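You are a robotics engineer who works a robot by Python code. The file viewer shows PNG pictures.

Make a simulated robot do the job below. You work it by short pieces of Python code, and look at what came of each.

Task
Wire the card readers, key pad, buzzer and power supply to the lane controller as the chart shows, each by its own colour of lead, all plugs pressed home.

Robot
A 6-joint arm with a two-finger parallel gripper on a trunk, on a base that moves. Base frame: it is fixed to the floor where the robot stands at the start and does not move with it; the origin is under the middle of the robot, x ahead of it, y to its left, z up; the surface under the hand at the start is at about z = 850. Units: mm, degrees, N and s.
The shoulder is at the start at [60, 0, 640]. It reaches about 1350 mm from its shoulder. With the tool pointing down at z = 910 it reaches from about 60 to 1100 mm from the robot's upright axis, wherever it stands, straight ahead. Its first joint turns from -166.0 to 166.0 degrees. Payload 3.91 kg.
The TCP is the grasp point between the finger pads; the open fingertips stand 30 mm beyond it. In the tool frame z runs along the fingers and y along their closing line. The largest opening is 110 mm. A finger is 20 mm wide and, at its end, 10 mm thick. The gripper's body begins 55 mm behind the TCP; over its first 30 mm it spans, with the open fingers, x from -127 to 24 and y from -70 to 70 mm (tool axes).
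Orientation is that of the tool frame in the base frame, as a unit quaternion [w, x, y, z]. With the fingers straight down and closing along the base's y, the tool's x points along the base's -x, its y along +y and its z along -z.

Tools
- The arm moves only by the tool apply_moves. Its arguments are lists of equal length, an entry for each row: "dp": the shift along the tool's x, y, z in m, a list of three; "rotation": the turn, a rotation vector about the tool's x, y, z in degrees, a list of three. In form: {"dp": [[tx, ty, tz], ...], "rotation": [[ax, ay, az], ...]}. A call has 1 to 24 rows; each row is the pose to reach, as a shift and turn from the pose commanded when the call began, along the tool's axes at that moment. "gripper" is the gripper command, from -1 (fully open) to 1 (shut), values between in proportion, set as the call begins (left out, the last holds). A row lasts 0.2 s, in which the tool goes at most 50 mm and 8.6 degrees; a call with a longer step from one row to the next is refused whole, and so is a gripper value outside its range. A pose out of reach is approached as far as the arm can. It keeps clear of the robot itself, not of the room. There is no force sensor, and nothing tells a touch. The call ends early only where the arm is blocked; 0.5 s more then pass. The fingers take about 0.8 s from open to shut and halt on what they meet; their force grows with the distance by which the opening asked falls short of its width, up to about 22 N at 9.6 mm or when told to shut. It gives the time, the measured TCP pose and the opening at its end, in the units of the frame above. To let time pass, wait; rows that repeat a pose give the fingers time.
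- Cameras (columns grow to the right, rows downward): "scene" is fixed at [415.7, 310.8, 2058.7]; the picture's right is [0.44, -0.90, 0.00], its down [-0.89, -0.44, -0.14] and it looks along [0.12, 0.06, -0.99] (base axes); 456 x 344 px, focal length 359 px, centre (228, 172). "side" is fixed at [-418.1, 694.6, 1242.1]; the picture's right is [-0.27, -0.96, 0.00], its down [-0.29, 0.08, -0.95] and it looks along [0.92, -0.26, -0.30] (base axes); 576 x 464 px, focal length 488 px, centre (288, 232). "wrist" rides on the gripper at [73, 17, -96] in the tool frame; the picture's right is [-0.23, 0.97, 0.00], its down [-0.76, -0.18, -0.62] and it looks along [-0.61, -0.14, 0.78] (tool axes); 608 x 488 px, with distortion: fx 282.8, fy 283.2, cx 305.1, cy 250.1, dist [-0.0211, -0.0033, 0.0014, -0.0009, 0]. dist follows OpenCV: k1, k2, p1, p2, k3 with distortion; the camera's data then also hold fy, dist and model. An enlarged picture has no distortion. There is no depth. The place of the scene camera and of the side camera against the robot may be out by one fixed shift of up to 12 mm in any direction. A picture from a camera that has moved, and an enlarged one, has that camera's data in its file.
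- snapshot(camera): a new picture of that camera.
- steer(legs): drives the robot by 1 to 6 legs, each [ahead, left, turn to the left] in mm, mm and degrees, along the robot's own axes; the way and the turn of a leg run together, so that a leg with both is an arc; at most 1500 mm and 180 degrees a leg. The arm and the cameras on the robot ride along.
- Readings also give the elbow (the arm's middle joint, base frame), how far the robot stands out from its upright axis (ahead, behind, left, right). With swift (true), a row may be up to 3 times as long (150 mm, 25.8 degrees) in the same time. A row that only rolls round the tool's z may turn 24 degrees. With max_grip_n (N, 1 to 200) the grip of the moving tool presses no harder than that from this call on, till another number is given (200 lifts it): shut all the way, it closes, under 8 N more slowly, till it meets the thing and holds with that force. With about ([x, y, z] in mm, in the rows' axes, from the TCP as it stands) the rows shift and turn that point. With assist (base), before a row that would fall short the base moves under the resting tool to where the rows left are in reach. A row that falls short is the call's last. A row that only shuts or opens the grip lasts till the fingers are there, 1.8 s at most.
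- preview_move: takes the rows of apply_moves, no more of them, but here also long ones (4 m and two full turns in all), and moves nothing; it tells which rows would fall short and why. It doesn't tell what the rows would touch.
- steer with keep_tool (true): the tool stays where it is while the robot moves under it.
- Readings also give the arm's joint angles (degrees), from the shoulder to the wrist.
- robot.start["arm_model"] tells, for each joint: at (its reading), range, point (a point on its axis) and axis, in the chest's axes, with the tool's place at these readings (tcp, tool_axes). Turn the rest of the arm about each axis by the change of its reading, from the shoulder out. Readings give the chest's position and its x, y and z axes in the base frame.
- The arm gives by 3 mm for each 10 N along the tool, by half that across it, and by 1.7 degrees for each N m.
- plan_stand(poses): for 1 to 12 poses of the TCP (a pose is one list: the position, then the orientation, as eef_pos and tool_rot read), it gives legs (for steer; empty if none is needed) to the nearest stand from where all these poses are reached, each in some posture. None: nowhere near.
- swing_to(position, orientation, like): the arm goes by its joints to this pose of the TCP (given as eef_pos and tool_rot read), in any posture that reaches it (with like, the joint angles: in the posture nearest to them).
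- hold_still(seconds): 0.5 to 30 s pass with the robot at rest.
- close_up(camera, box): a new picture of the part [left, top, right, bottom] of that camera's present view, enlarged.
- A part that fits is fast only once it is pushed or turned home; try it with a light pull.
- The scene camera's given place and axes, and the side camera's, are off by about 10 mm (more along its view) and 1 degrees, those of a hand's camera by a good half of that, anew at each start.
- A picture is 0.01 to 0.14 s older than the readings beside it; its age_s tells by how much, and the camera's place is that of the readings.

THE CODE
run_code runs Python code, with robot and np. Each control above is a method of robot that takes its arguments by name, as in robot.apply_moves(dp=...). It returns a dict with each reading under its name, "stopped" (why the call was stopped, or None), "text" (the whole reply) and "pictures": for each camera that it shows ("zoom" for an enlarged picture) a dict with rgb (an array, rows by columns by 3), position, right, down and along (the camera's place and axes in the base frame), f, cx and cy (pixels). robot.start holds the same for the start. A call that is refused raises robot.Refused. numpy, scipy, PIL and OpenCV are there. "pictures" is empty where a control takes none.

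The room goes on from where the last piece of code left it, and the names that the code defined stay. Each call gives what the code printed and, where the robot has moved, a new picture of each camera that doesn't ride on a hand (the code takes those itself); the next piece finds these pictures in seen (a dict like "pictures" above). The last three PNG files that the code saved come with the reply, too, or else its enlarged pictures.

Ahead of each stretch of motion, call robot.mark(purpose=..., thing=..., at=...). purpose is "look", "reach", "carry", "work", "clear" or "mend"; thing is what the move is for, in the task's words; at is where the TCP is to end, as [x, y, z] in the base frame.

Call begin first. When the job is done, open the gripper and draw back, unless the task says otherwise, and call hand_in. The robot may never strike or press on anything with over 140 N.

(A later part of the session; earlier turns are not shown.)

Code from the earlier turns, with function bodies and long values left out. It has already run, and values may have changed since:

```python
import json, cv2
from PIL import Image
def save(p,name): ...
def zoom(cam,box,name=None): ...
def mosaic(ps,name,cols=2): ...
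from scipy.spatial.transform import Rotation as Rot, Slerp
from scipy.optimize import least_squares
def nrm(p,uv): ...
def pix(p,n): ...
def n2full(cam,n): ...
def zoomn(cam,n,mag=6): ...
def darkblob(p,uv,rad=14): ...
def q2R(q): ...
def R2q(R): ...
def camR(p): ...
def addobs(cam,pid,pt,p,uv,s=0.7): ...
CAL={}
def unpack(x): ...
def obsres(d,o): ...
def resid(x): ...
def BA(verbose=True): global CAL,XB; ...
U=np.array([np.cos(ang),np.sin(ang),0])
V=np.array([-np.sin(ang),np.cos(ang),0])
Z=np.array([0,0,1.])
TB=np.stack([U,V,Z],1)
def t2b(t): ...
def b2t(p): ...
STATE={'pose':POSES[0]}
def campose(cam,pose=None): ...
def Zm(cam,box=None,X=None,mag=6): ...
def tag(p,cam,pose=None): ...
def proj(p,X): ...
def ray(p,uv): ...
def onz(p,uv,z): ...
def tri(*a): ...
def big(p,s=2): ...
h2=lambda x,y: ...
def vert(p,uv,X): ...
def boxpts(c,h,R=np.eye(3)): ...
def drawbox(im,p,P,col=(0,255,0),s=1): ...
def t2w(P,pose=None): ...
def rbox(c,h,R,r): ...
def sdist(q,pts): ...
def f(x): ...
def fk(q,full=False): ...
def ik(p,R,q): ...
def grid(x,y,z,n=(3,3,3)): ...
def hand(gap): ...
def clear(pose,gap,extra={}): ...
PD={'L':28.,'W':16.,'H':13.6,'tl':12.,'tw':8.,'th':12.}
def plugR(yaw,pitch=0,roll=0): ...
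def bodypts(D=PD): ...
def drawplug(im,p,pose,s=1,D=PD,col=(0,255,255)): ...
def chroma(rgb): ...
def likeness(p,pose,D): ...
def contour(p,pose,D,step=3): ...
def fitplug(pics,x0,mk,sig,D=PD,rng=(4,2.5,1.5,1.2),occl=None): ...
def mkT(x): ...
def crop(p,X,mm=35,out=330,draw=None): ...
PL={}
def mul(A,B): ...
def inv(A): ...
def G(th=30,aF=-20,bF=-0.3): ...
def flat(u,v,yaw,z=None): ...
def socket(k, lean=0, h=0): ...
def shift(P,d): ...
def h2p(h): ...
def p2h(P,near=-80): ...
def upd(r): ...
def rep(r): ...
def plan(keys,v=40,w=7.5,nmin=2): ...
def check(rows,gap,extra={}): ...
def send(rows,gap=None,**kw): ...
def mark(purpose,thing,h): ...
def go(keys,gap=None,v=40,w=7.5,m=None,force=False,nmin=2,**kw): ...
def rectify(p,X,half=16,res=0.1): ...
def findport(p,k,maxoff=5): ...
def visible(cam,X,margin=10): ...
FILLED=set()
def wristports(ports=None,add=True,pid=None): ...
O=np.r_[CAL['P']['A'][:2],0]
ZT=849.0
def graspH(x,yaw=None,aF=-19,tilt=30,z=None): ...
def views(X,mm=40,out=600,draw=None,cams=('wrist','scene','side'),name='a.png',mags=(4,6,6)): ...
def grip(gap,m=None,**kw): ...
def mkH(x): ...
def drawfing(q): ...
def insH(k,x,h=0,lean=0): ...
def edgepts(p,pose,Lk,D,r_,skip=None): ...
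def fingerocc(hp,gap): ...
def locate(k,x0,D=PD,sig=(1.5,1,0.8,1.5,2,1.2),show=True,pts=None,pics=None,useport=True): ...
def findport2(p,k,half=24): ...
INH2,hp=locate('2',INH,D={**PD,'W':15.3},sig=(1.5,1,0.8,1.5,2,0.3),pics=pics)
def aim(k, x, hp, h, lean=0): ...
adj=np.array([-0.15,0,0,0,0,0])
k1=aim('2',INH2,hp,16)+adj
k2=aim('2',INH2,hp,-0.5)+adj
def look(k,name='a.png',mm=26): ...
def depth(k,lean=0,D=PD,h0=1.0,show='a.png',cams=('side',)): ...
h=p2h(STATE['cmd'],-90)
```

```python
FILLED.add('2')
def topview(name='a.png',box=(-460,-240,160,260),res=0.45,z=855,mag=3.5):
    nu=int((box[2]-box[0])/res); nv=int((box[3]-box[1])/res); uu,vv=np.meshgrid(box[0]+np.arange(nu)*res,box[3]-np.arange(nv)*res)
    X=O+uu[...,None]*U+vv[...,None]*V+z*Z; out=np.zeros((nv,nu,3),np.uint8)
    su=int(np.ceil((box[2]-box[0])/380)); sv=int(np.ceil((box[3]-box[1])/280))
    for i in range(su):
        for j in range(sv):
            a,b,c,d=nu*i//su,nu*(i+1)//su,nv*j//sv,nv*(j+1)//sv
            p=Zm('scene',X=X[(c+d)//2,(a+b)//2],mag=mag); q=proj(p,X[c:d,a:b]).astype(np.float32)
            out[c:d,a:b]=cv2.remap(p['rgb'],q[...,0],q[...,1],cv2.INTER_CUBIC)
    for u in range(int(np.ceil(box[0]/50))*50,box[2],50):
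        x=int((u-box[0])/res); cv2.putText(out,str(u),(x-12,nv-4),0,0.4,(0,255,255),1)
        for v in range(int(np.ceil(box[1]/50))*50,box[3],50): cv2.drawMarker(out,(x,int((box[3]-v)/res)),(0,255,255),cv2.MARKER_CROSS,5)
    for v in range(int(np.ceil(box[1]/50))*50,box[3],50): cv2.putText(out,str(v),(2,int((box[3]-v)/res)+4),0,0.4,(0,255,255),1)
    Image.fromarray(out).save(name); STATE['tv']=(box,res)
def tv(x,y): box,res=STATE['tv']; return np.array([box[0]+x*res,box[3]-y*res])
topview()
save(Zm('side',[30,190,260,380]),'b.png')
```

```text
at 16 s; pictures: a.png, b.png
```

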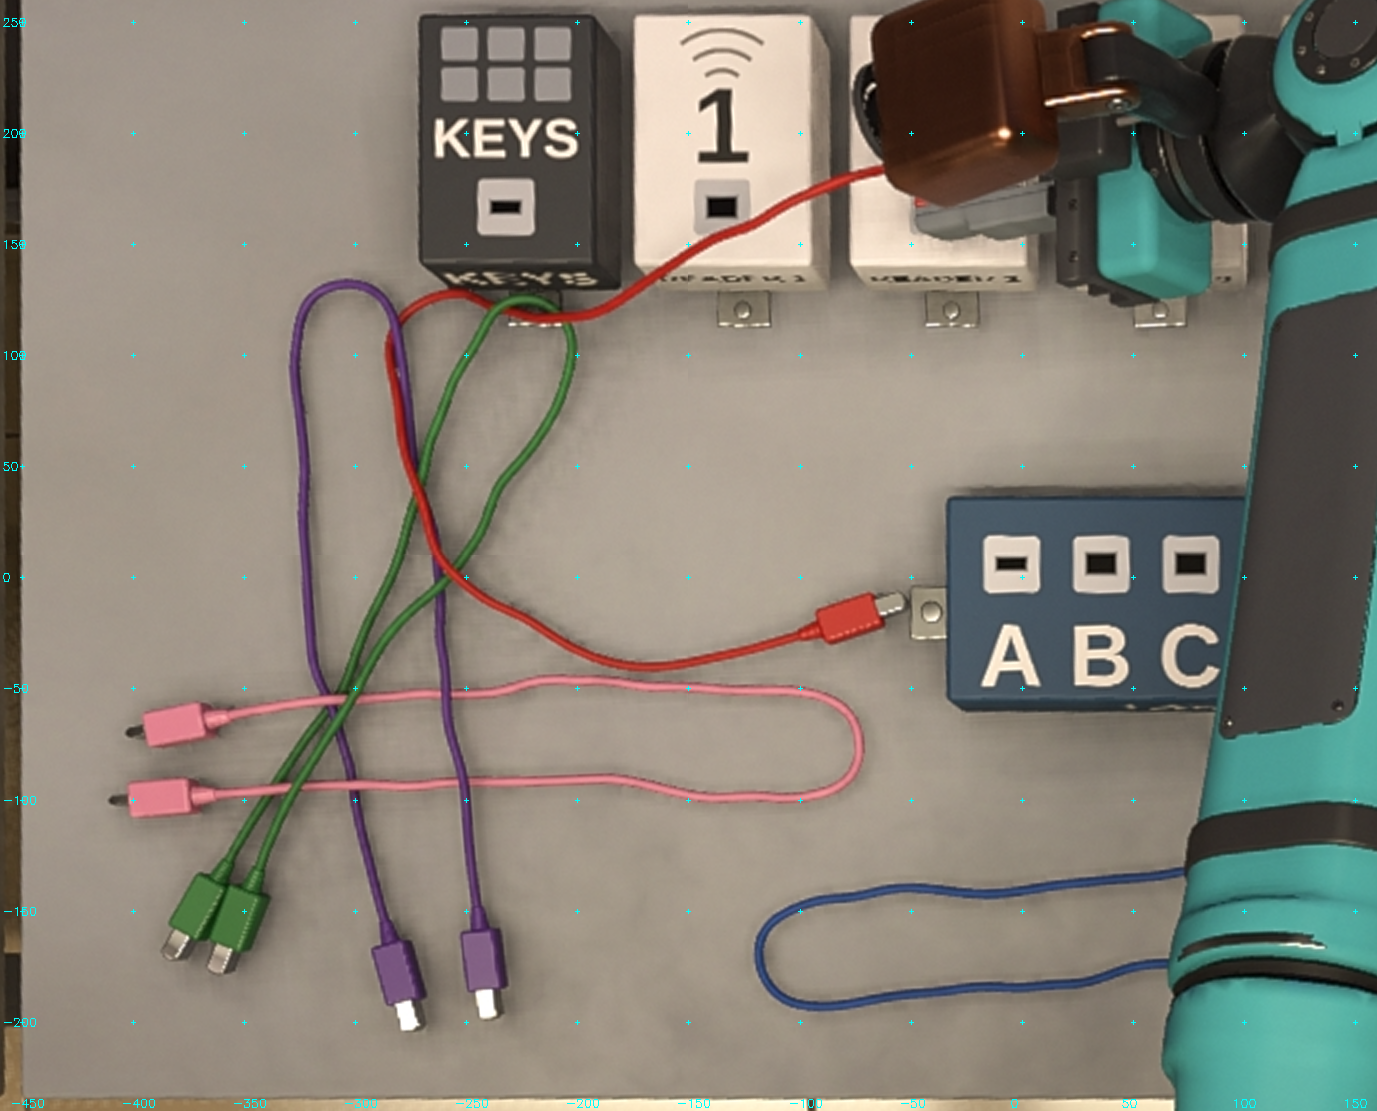

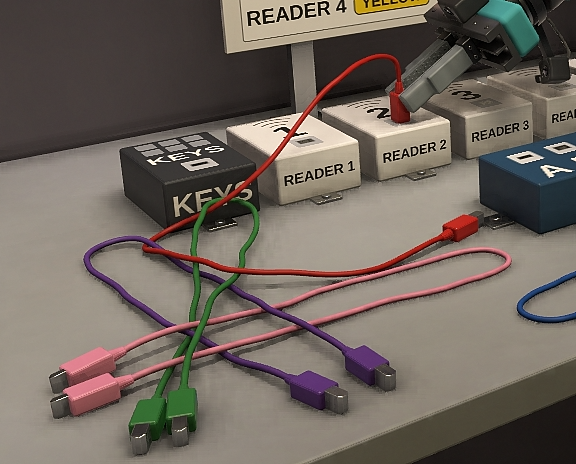

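```python
def measure(name,rear,front,D=PD,cams=('scene','side'),out='a.png',sig=(3,3,8,0.6,2.5,2.5),roll=0,z=None):
    rear=np.array(rear,float); front=np.array(front,float); yaw=np.degrees(np.arctan2(*(front-rear)[[1,0]])); z=z or ZT+D['H']/2
    X=t2b(np.r_[(rear+front)/2,z]); ps=[Zm(c,X=X) for c in cams]
    x,n,e=fitplug(ps,[front[0],front[1],yaw,z,0,roll],mkT,sig,D); PL[name]=x; print(name,np.round(x,2),n,round(e,2))
    qs=[crop(p,X,32,450) for p in ps]; q2=[dict(q,rgb=q['rgb'].copy()) for q in qs]
    for q in q2: drawplug(q['rgb'],q,mkT(x),D=D)
    if out: mosaic(qs+q2,out,4)
    return x
x=measure('R2',tv(818,623),tv(880,609),out='b.png')
def release(thing,gap=27):
    h=p2h(STATE['cmd'],-90); mark('clear',thing,h); return send([STATE['cmd']],gap)
def backoff(d=30,up=6):
    h=p2h(STATE['cmd'],-90); h[:3]+=TB.T@(-d*STATE['cmd'][1][:,2])+[0,0,up]; return h
g=graspH(x); print(g)
release('red plug in reader 2')
b=backoff()
r=go([b,[5,95,965,5,-35],[-70,0,950,12,18],g+[0,0,30,0,0,0],g],gap=27,v=[25,40,40,35,18],m=('reach','second red plug'))
def pre(x,D=PD,name='a.png'):
    STATE['pose']=STATE['cmd']; X=t2w([-8,0,0],mkT(x)); ps,qs=views(X,mm=34,name=None)
    y,n,e=fitplug(ps[:1],x,mkT,[3,3,5,.5,1.5,1.5],D); hh=p2h(STATE['cmd'],x[2]); a=np.radians(y[2]); d=hh[:2]-y[:2]
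    print('plug',np.round(y,2),n,'aF',round(d@[np.cos(a),np.sin(a)],2),'lateral',round(d@[-np.sin(a),np.cos(a)],2),'dyaw',round(hh[3]-y[2],1))
    mosaic(qs,name,3); return y
y=pre(x)
```

```text
R2 [-64.   -14.04  17.9  855.11   0.06  -1.73] [49, 65] 0.34
[-82.084 -19.877 855.7    17.896  30.      0.   ]
t 16.7 stopped None gap 27.1 
  meas [-33.29 155.13 914.49  -0.51 -58.42  -0.56] meas-cmd [-0.3   0.23  1.12 -0.4   0.19 -0.37] q [ -18.4   22.5   85.9   58.2   85.6 -108.8]
rows 17 clear {'finger': (1.7, 'table'), 'body': (51.2, 'u3'), 'copper': (9.4, 'table'), 'cam': (20.6, 'u4'), 'wrist': (79.9, 'u4')} joints ok True j5..7 [ -31.   75. -109.] [ 58.  89. -73.]
t 20.7 stopped None gap 27.1 
  meas [-84.   -17.95 856.24  17.85  30.06   0.2 ] meas-cmd [-1.91  1.93  0.54 -0.05  0.06  0.2 ] q [-49.6   7.5 104.2 -31.2  74.6 -72.5]
plug [-64.06 -15.09  18.45 858.69  -0.04  -0.52] [64] aF -18.61 lateral 1.16 dyaw -0.6
at 21 s; pictures: scene, side, b.png, a.png
```

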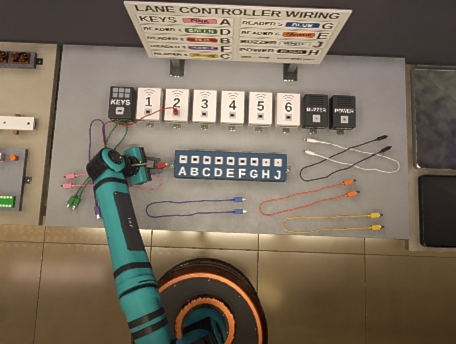

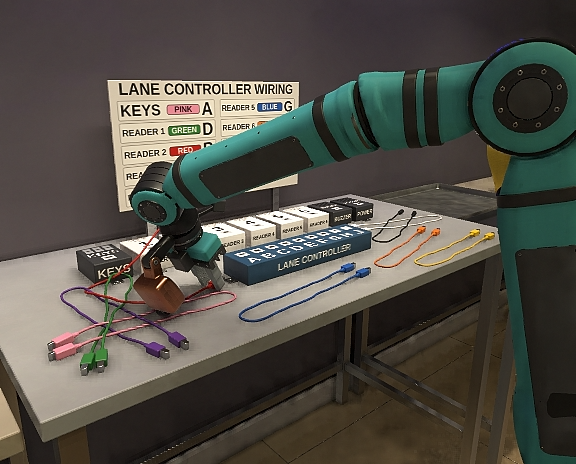

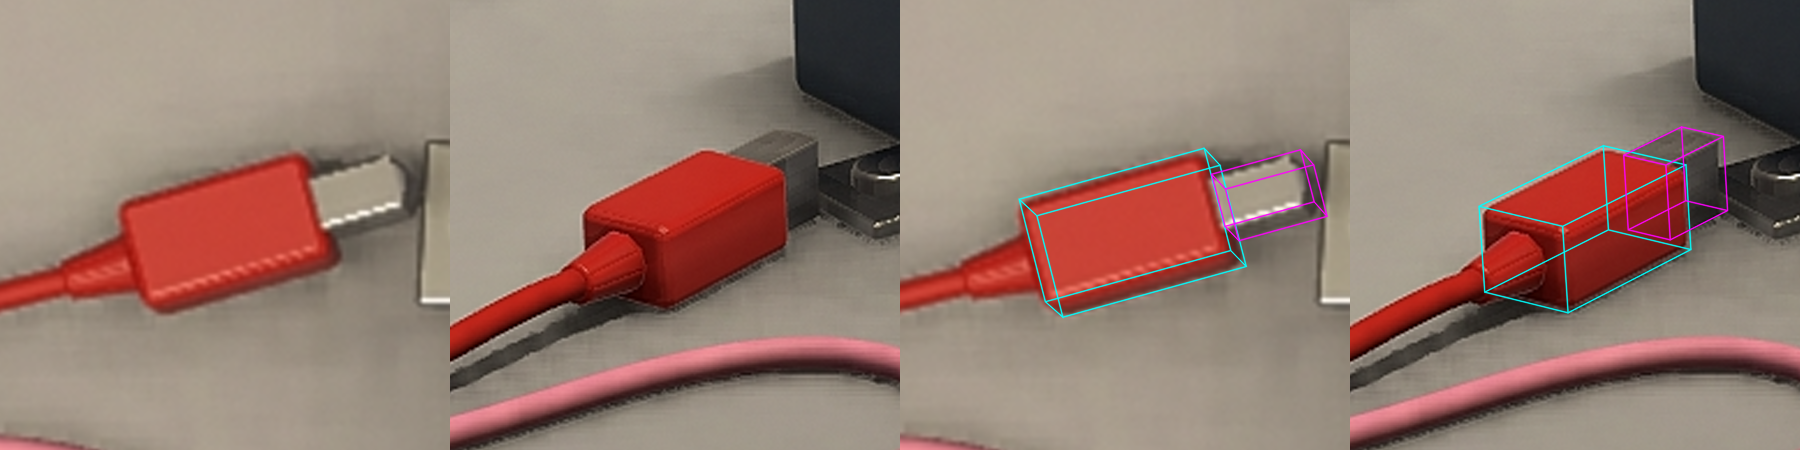

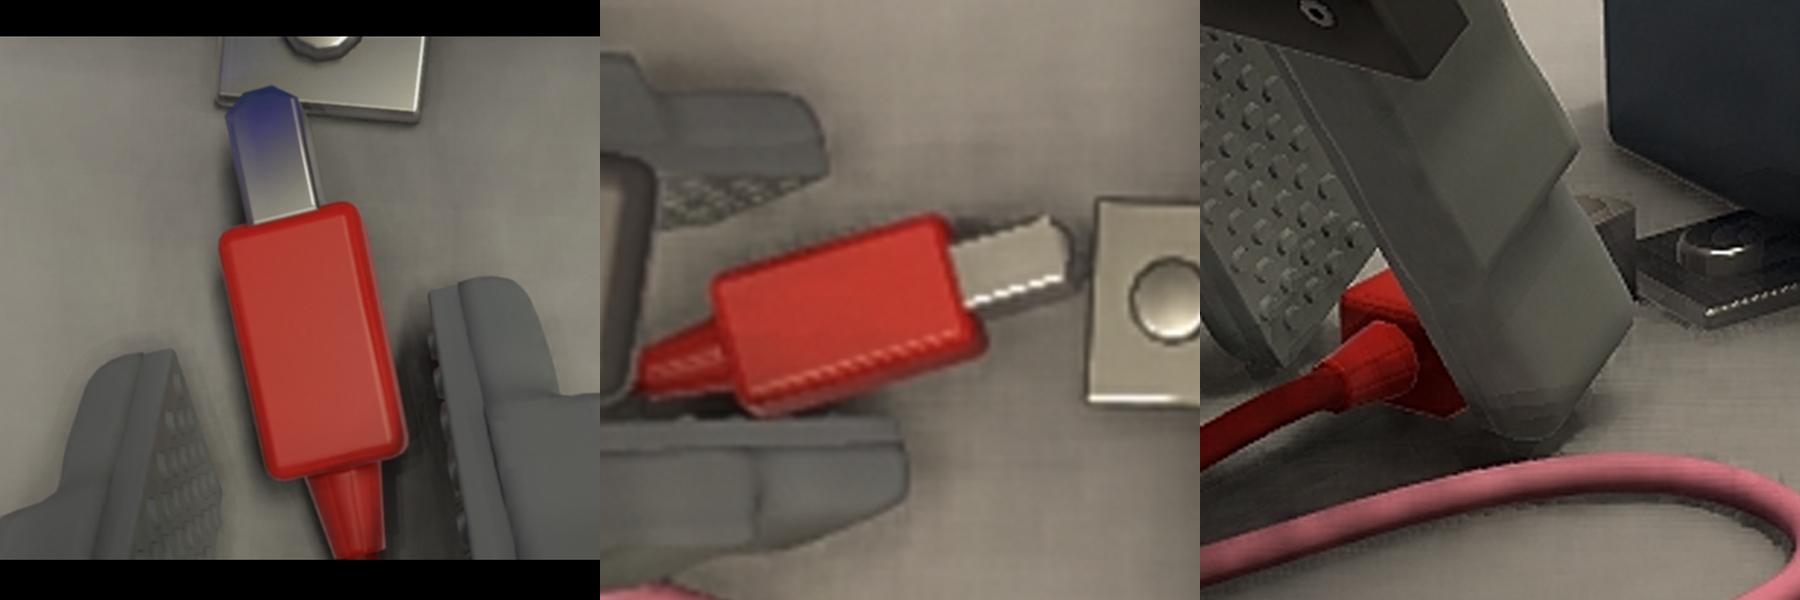

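```python
def inhand(x0=(-19,0,-0.5,30,0,0),D=PD,name='b.png'):
    STATE['pose']=STATE['cmd']; X=t2w([-4,0,0],mul(STATE['cmd'],mkH(x0))); p=Zm('wrist',X=X,mag=4.5)
    x,n,e=fitplug([p],x0,lambda x:mul(STATE['cmd'],mkH(x)),[3,2,0.3,0.5,5,0.5],D); print('inhand',np.round(x,2),n,round(e,2))
    if name: q=crop(p,X,26,500); drawplug(q['rgb'],q,mul(STATE['cmd'],mkH(x)),D=D); mosaic([q],name,1)
    return x
r=grip(0,m=('reach','second red plug'))
x=inhand(); INH=np.array([x[0],0,-0.5,30,0,0])
h=insH('B',INH,22)
r=go([g+[0,0,45,0,-3,0],[-15,-5,955,6,-25],h+[0,0,10,0,3,0],h],v=[25,35,25,12],m=('carry','red plug to port B'))
STATE['pose']=STATE['cmd']
INH2,hp=locate('B',INH,sig=(1.5,1,0.8,2,2,0.3))
```

```text
t 21.4 stopped None gap 15.1 
  meas [-83.88 -17.81 856.35  17.88  30.1    0.09] meas-cmd [-1.79  2.07  0.65 -0.02  0.1   0.09] q [-49.6   7.6 104.1 -31.2  74.7 -72.6]
inhand [-18.55  -0.25  -2.82  29.92  -0.2    0.01] [53] 0.29
rows 16 clear {'finger': (14.7, 'table'), 'body': (62.3, 'ctrl'), 'copper': (23.3, 'table'), 'cam': (29.4, 'ctrl'), 'wrist': (88.5, 'ctrl')} joints ok True j5..7 [ -30.   76. -116.] [ 57.  90. -74.]
t 24.9 stopped None gap 15.1 
  meas [ 37.1   -0.15 934.92  -0.22 -59.83  -0.2 ] meas-cmd [-1.45 -0.12  0.33 -0.22  0.17 -0.2 ] q [ -10.6    9.   102.9   57.    90.3 -115.8]
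port in wrist [-0.12  0.33 12.74  8.92]
n [33, 54] inhand [-19.    -0.03  -0.29  29.54   0.39   0.15] true-meas [ 0.17 -0.33  0.02 -0.03  0.   -0.02] true-cmd [ 0.17 -0.33  0.02 -0.03  0.   -0.02]
tip-socket [ 0.22 -0.14  8.57] axis lean uv deg [0.47 0.38] b dir -0.16
at 25 s; pictures: scene, side, b.png, a.png
```

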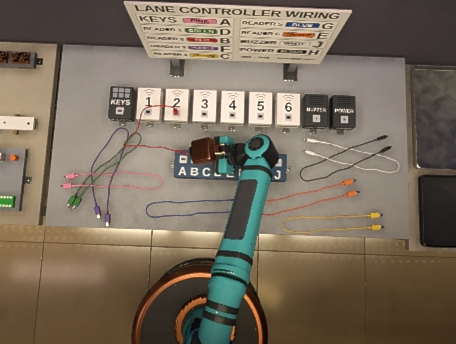

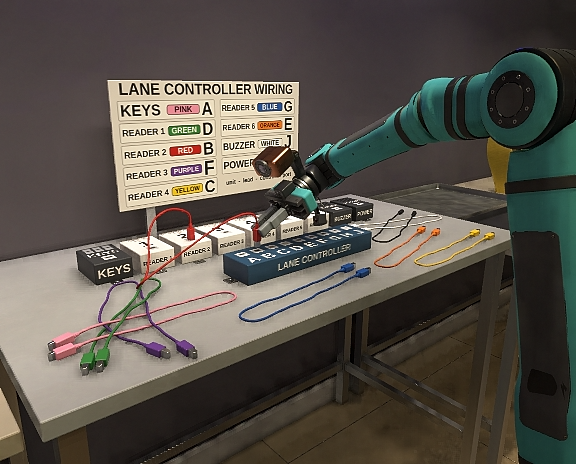

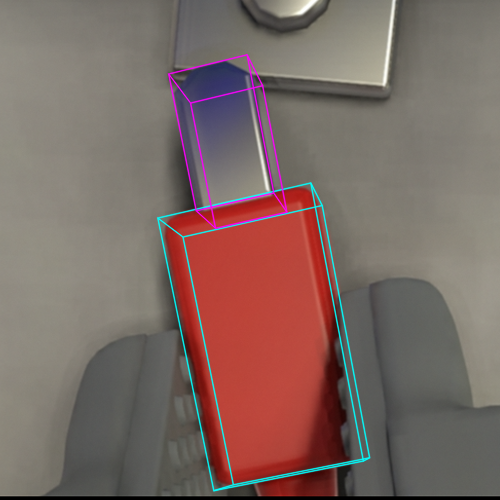

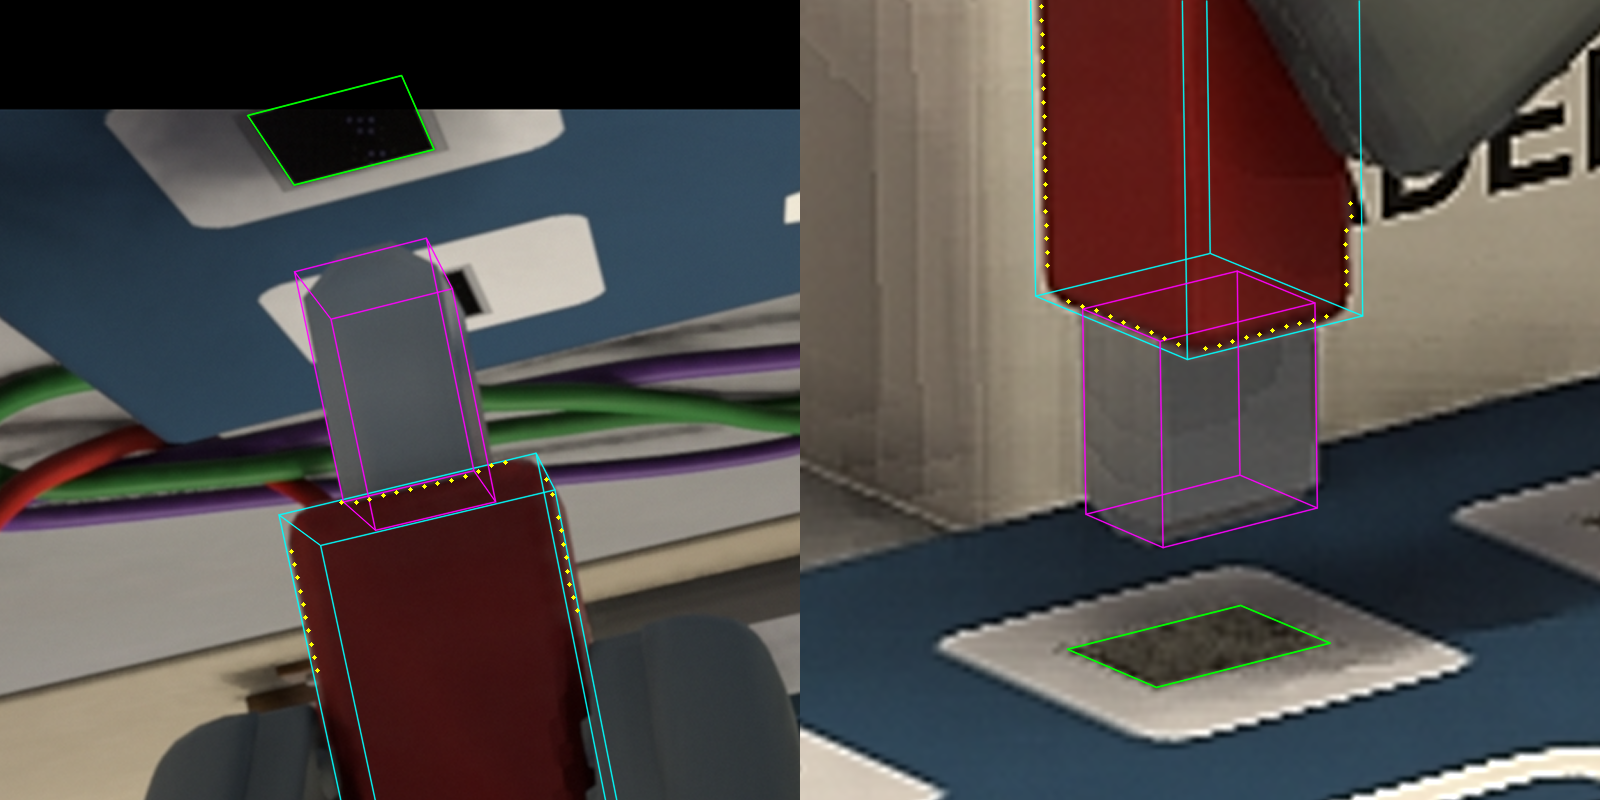

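```python
def insert(k,x,hp,thing,lean=0,adj=(0,0,0,0,0,0),D=PD,press=4.3,pull=True,mid=16):
    adj=np.array(adj,float); k1=aim(k,x,hp,mid,lean)+adj; k0=aim(k,x,hp,0,lean)+adj; STATE['k0']=k0
    dz=lambda d:k0+[0,0,d,0,0,0]
    r=go([k1,dz(3),dz(-press)],v=[5,5,3],m=('work',thing),force=True)
    d=depth(k,lean,D,show='b.png')
    if pull and abs(d[0])<0.6:
        r=go([dz(0.8)],v=3,m=('work','light pull on '+thing.split(' into')[0]),force=True); d=depth(k,lean,D)
    return d
d=insert('B',INH2,hp,'red plug into port B',adj=(0,0,0,0,0.5,0))
topview('c.png')
```

```text
rows 8 clear {'finger': (5.9, 'ctrl'), 'body': (36.4, 'ctrl'), 'copper': (129.2, 'ctrl'), 'cam': (3.8, 'ctrl'), 'wrist': (62.8, 'ctrl')} joints ok True j5..7 [  57.   89. -118.] [  57.   91. -116.]
t 26.7 stopped None gap 15.1 
  meas [ 38.81   1.16 914.76   0.32 -60.34   0.6 ] meas-cmd [ 0.22  0.84  6.03  0.83 -0.38  1.37] q [ -10.4    9.7  104.6   57.6   89.1 -118.2]
B gap,du,dv,tilts [ 0.07  0.34 -0.04  0.8   0.37  0.12] n [47]
rows 3 clear {'finger': (7.4, 'ctrl'), 'body': (37.8, 'ctrl'), 'copper': (130.6, 'ctrl'), 'cam': (5.2, 'ctrl'), 'wrist': (64.2, 'ctrl')} joints ok True j5..7 [  57.   89. -118.] [  57.   90. -118.]
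t 27.5 stopped None gap 15.1 
  meas [ 38.5    1.35 914.77  -0.23 -59.93  -0.1 ] meas-cmd [-0.09  1.02  0.94  0.28  0.03  0.68] q [ -10.6    9.7  104.4   57.1   89.1 -117.7]
B gap,du,dv,tilts [ 0.03  0.21 -0.02  0.06  0.17  0.27] n [55]
at 28 s; pictures: scene, side, b.png, a.png, c.png
```

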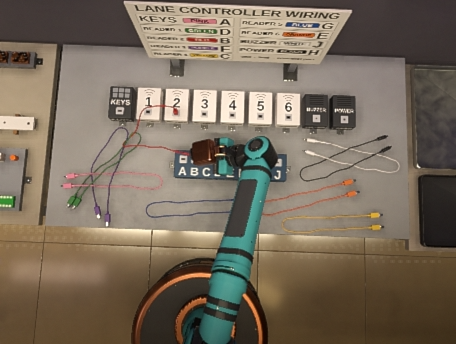

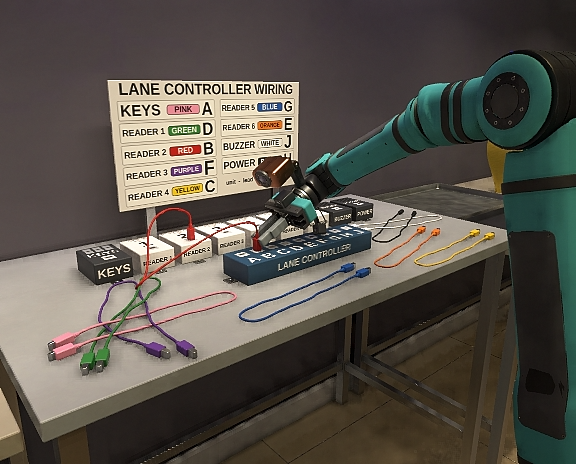

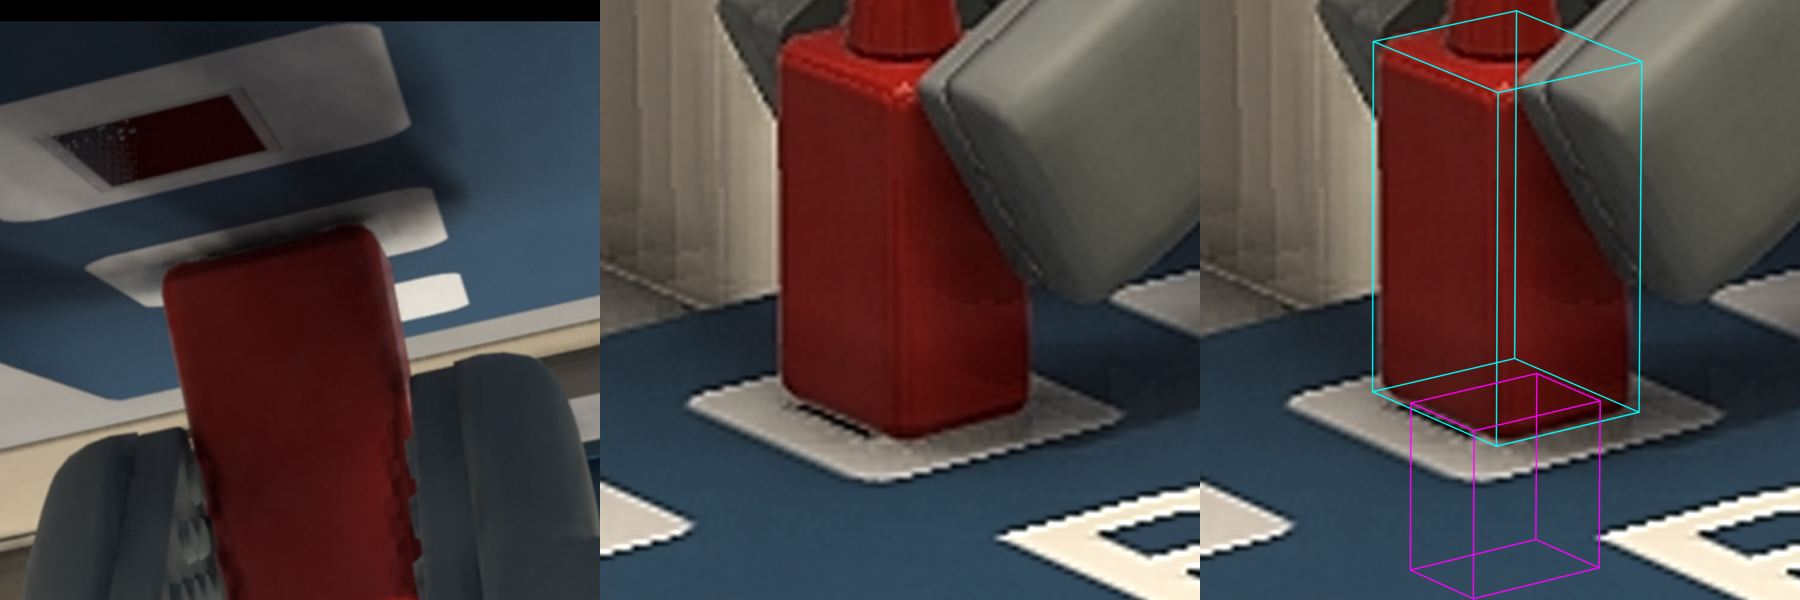

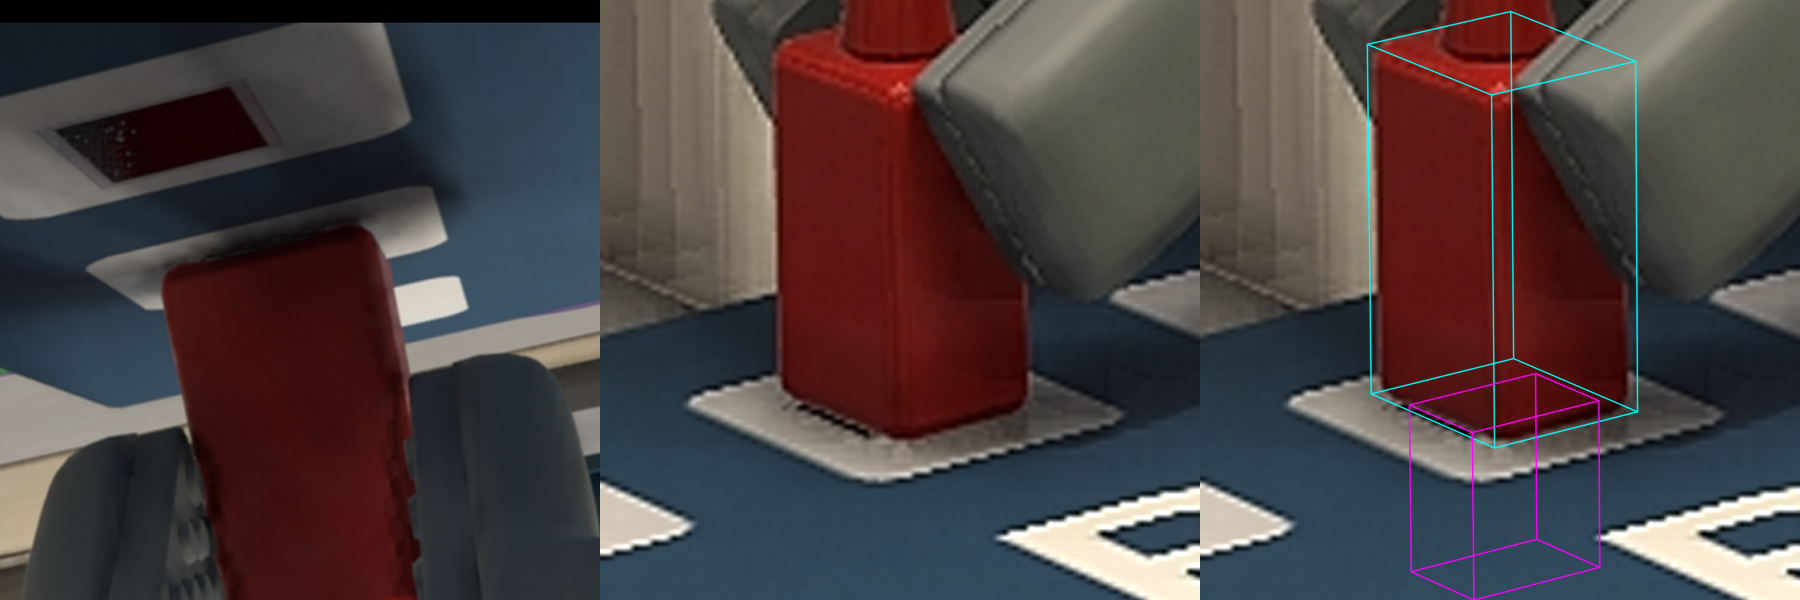

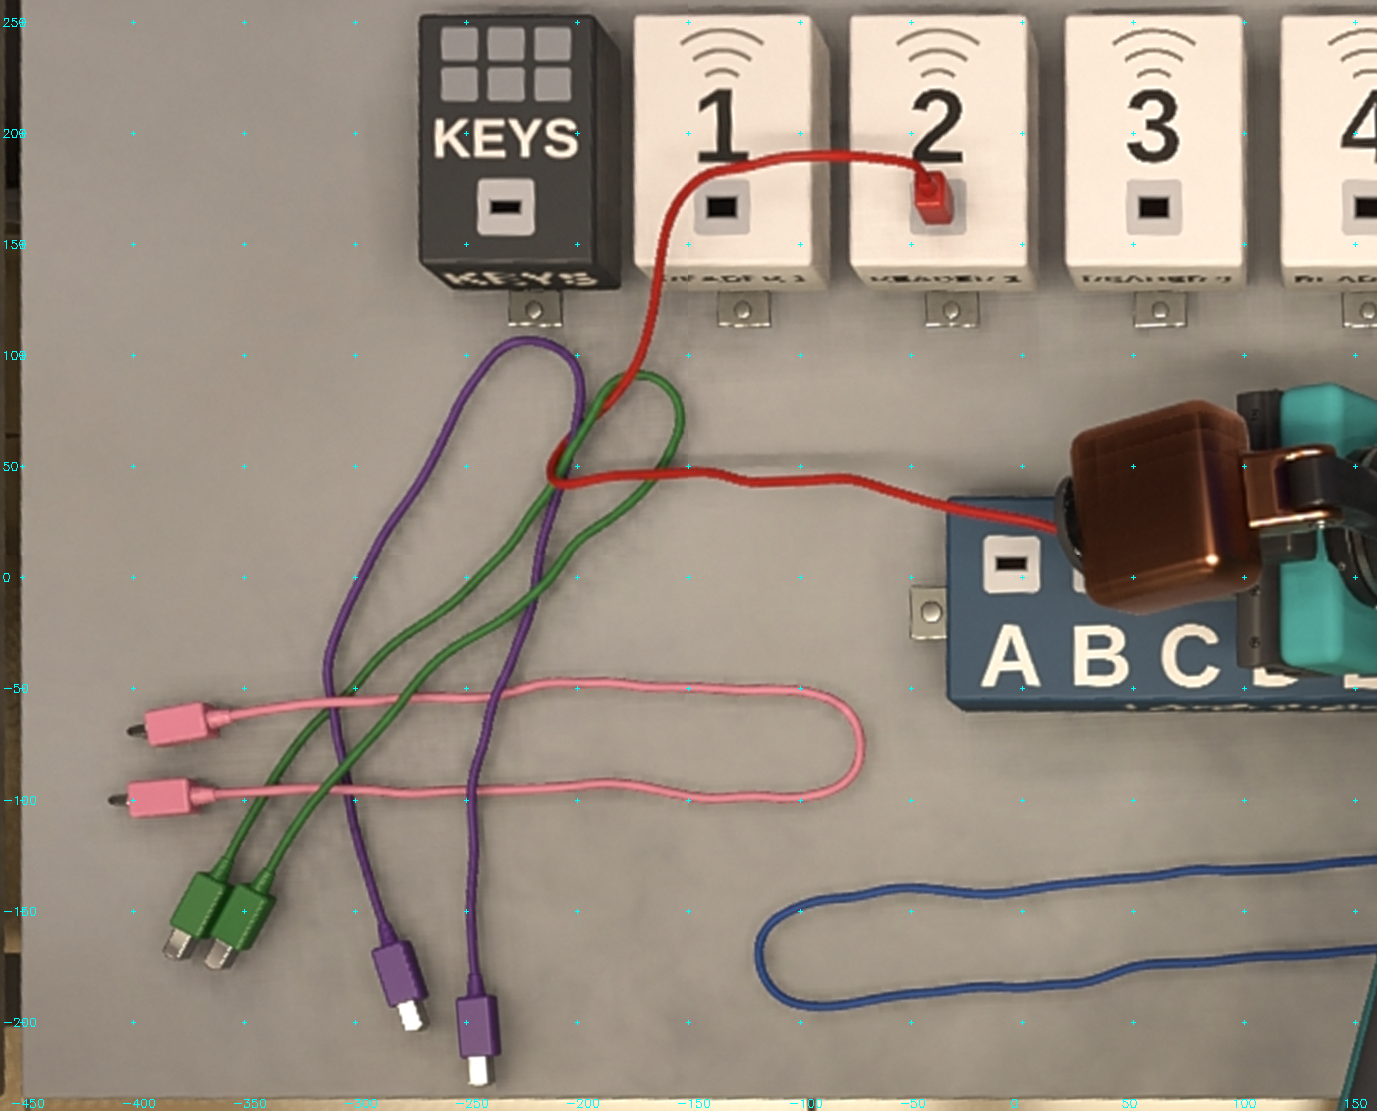

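```python
FILLED.add('B')
x2=measure('G2',tv(253,893),tv(228,944),out='b.png'); x1=measure('G1',tv(211,882),tv(186,933),out='c.png')
topview('a.png',box=(-410,-200,-290,-80),res=0.13,z=857,mag=6)
```

```text
G2 [-356.17 -164.41 -119.8   856.24    1.87   -4.18] [40, 27] 0.3
G1 [-374.65 -159.66 -119.06  855.4     0.6     2.46] [42, 37] 0.39
at 28 s; pictures: b.png, c.png, a.png
```

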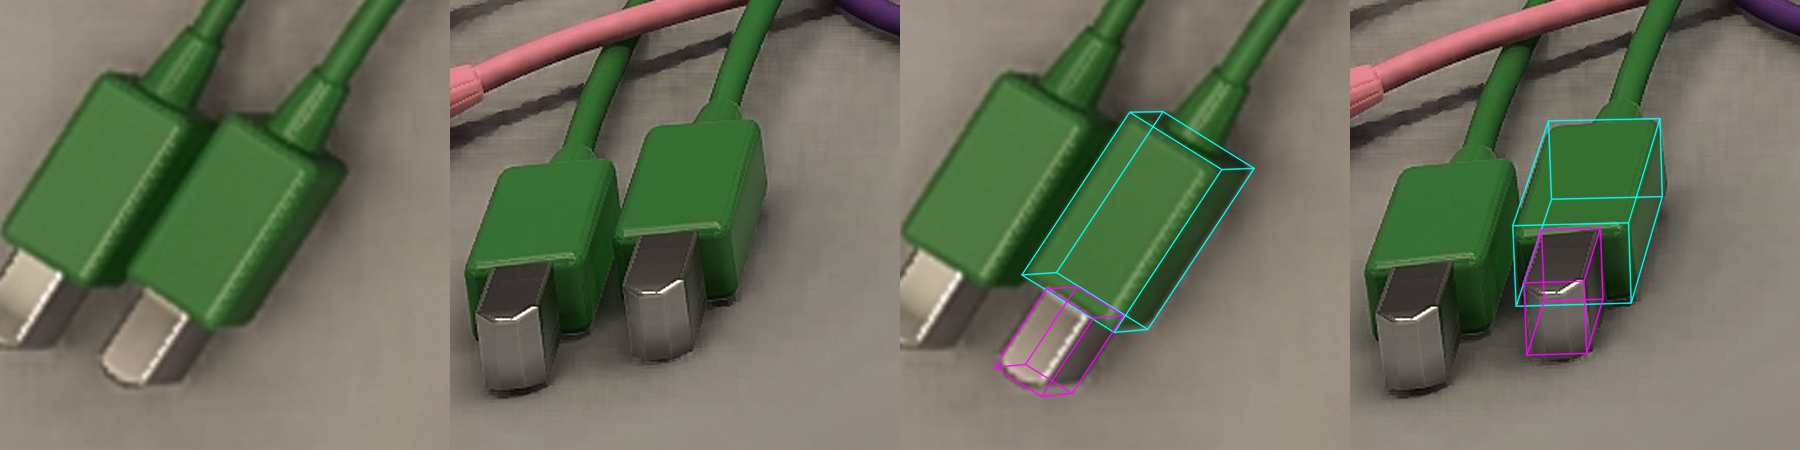

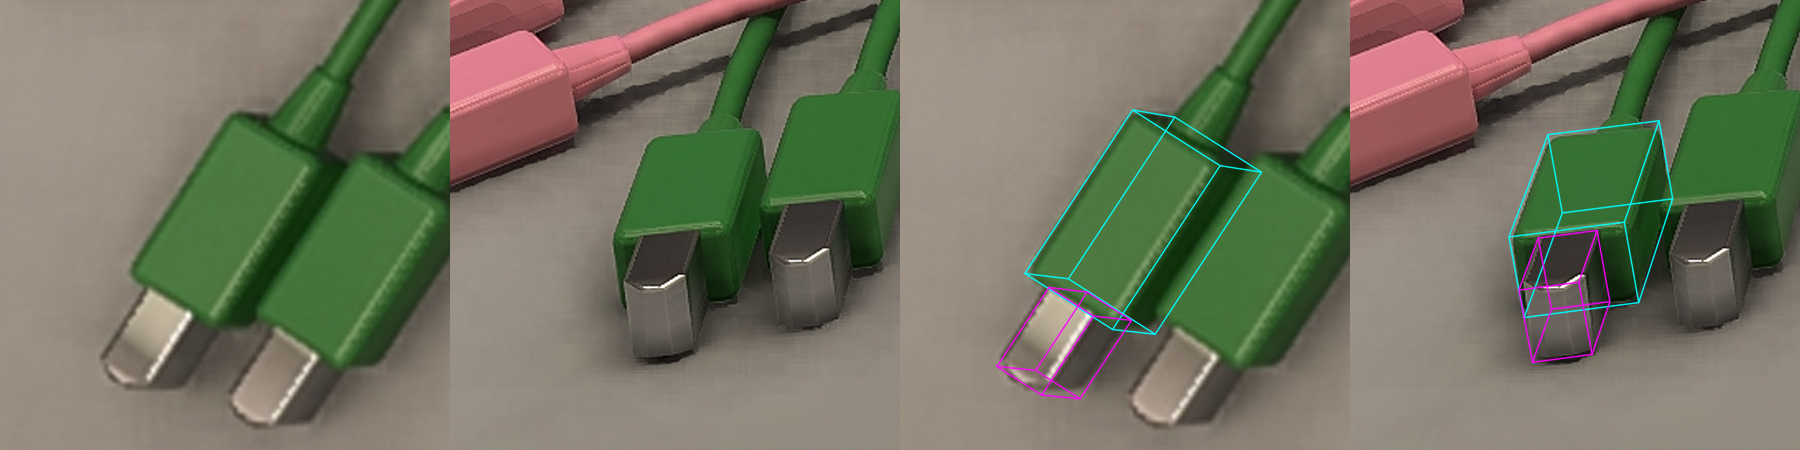

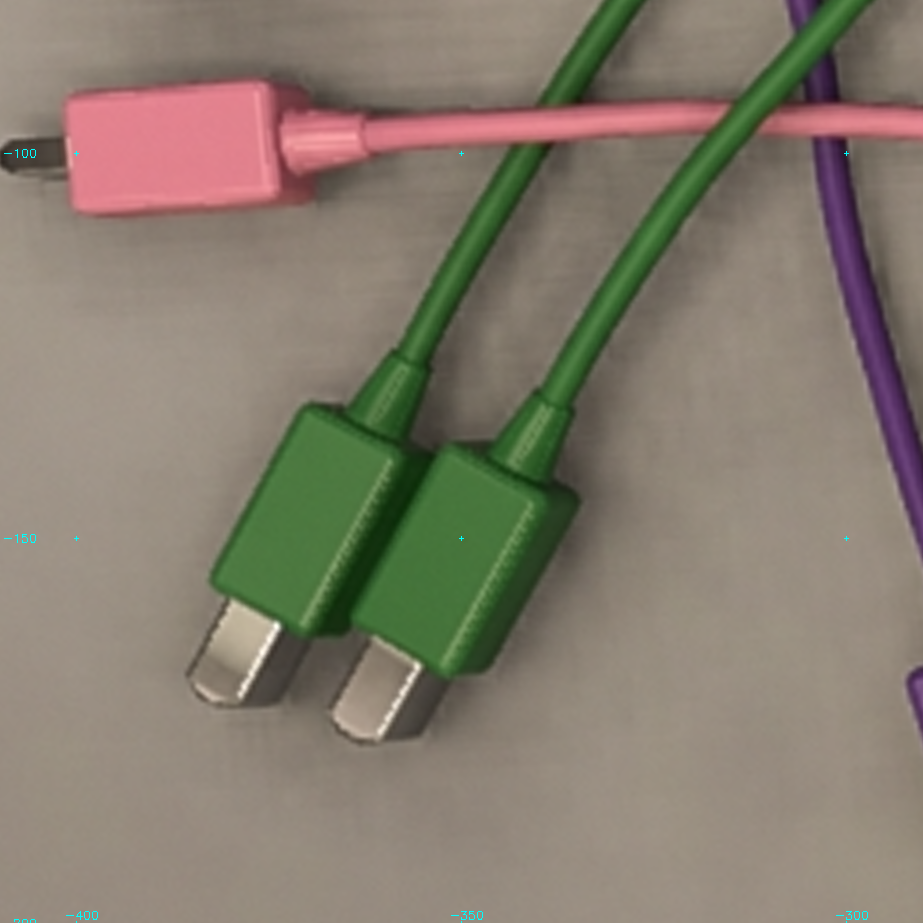

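```python
def onplug(x,a,lat,z,tilt,dyaw=0):
    t=np.radians(x[2]); return np.array([x[0]+a*np.cos(t)-lat*np.sin(t),x[1]+a*np.sin(t)+lat*np.cos(t),z,x[2]+dyaw,tilt,0])
x2=np.array([-356.2,-164.4,-119.5,856,2,0])
g=onplug(x2,-43.5,0.8,855.2,22)
release('red plug in port B')
b=backoff()
r=go([b,[50,-65,985,-15,-38],[-200,-125,965,-85,3],g+[0,0,45,0,0,0],g+[0,0,22,0,0,0]],gap=27,v=[25,42,42,40,20],m=('reach','green lead'))
STATE['pose']=STATE['cmd']
ps,qs=views(t2b([-345,-140,857]),mm=40,name=None)
for q in qs:
    for k in ('G1','G2'): drawplug(q['rgb'],q,mkT(PL[k]))
    for sg in (1,-1): drawbox(q['rgb'],q,t2w(boxpts(np.array([0,sg*(4.75+5),26]),np.array([10,5,4])),h2p(g)),(255,255,0))
mosaic(qs,'a.png',3)
```

```text
t 28.4 stopped None gap 26.9 
  meas [ 39.98  -0.01 914.47  -0.55 -59.71  -1.09] meas-cmd [ 1.39 -0.33  0.65 -0.04  0.25 -0.31] q [ -10.6    9.9  104.1   56.7   89.6 -117.4]
rows 24 clear {'finger': (17.9, 'ctrl'), 'body': (48.4, 'ctrl'), 'copper': (51.0, 'table'), 'cam': (15.8, 'ctrl'), 'wrist': (74.8, 'ctrl')} joints ok True j5..7 [  -0.   69. -117.] [57. 92. 58.]
t 33.7 stopped None gap 26.9 
  meas [-333.77 -126.69  877.29 -119.38   22.04   -0.  ] meas-cmd [ 0.31  0.24  0.09  0.12  0.04 -0.  ] q [-56.5  11.4  95.3  19.4  84.4  57.5]
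at 34 s; pictures: scene, side, a.png
```

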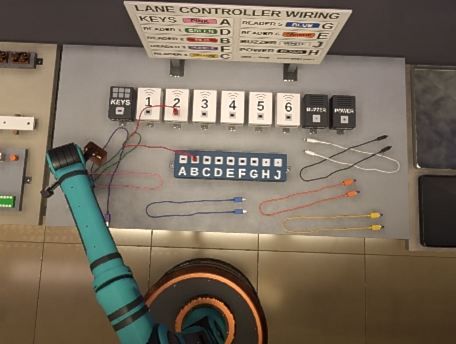

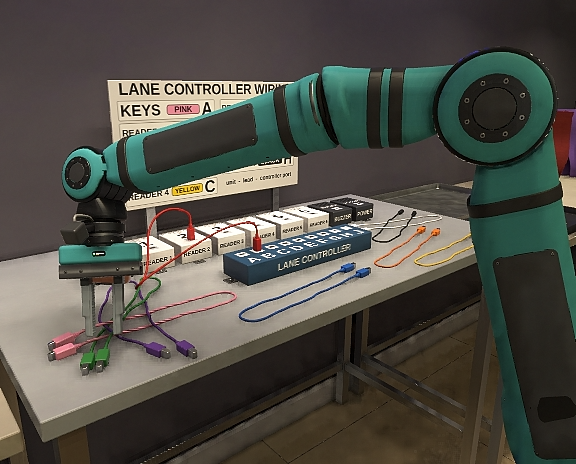

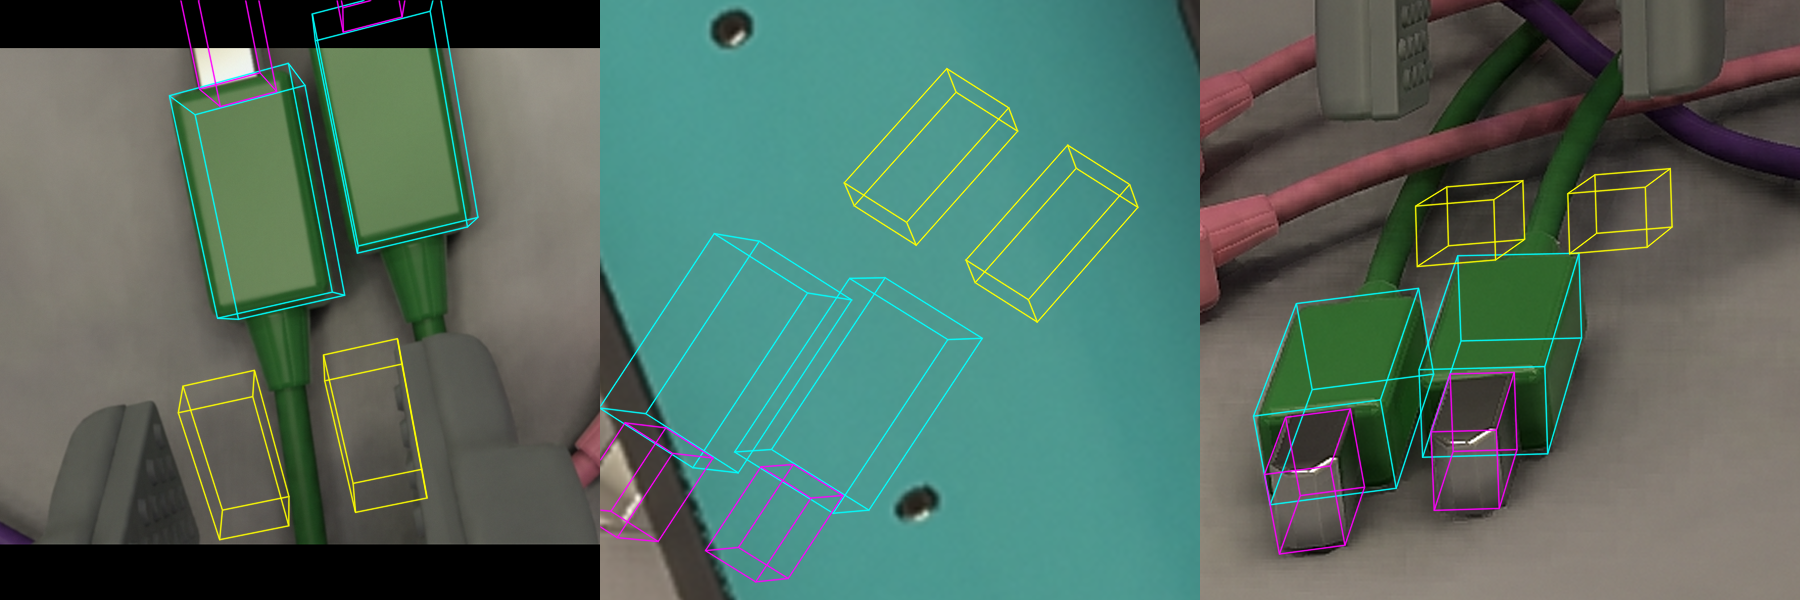

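```python
g=onplug(x2,-43.5,0.9,855.2,22,-2)
r=go([g],gap=9.5,v=7,m=('reach','green lead'))
r=grip(3)
ps,qs=views(t2b([-345,-140,857]),mm=40,name='b.png',cams=('wrist','side'),mags=(3.5,6))
g2=onplug(x2,-43.5,15.5,856,22,0)
r=go([g2],v=7,m=('work','slide green plug clear of its twin'))
STATE['pose']=STATE['cmd']
ps,qs=views(t2b([-345,-152,857]),mm=45,cams=('wrist','side'),mags=(3,6))
```

```text
rows 5 clear {'finger': (2.5, 'table'), 'body': (76.0, 'table'), 'copper': (29.0, 'table'), 'cam': (155.6, 'table'), 'wrist': (152.9, 'table')} joints ok True j5..7 [19. 82. 58.] [20. 84. 59.]
t 35.2 stopped None gap 10.1 
  meas [-334.21 -127.1   853.95 -121.35   21.84   -0.1 ] meas-cmd [-0.21 -0.12 -1.25  0.15 -0.16 -0.1 ] q [-56.4  11.5  97.7  19.6  81.4  58.4]
t 35.5 stopped None gap 6.2 
  meas [-334.39 -126.92  854.35 -121.37   21.83    0.02] meas-cmd [-0.39  0.07 -0.85  0.13 -0.17  0.02] q [-56.4  11.5  97.6  19.6  81.5  58.4]
rows 4 clear {'finger': (2.6, 'table'), 'body': (76.2, 'table'), 'copper': (29.1, 'table'), 'cam': (155.7, 'table'), 'wrist': (153.0, 'table')} joints ok True j5..7 [19. 82. 56.] [20. 82. 58.]
t 36.8 stopped None gap 6.1 
  meas [-321.58 -135.24  855.29 -119.53   22.03    0.14] meas-cmd [-0.29 -1.07 -0.71 -0.03  0.03  0.14] q [-56.   10.6  98.7  19.3  82.2  56.4]
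at 37 s; pictures: scene, side, b.png, a.png
```

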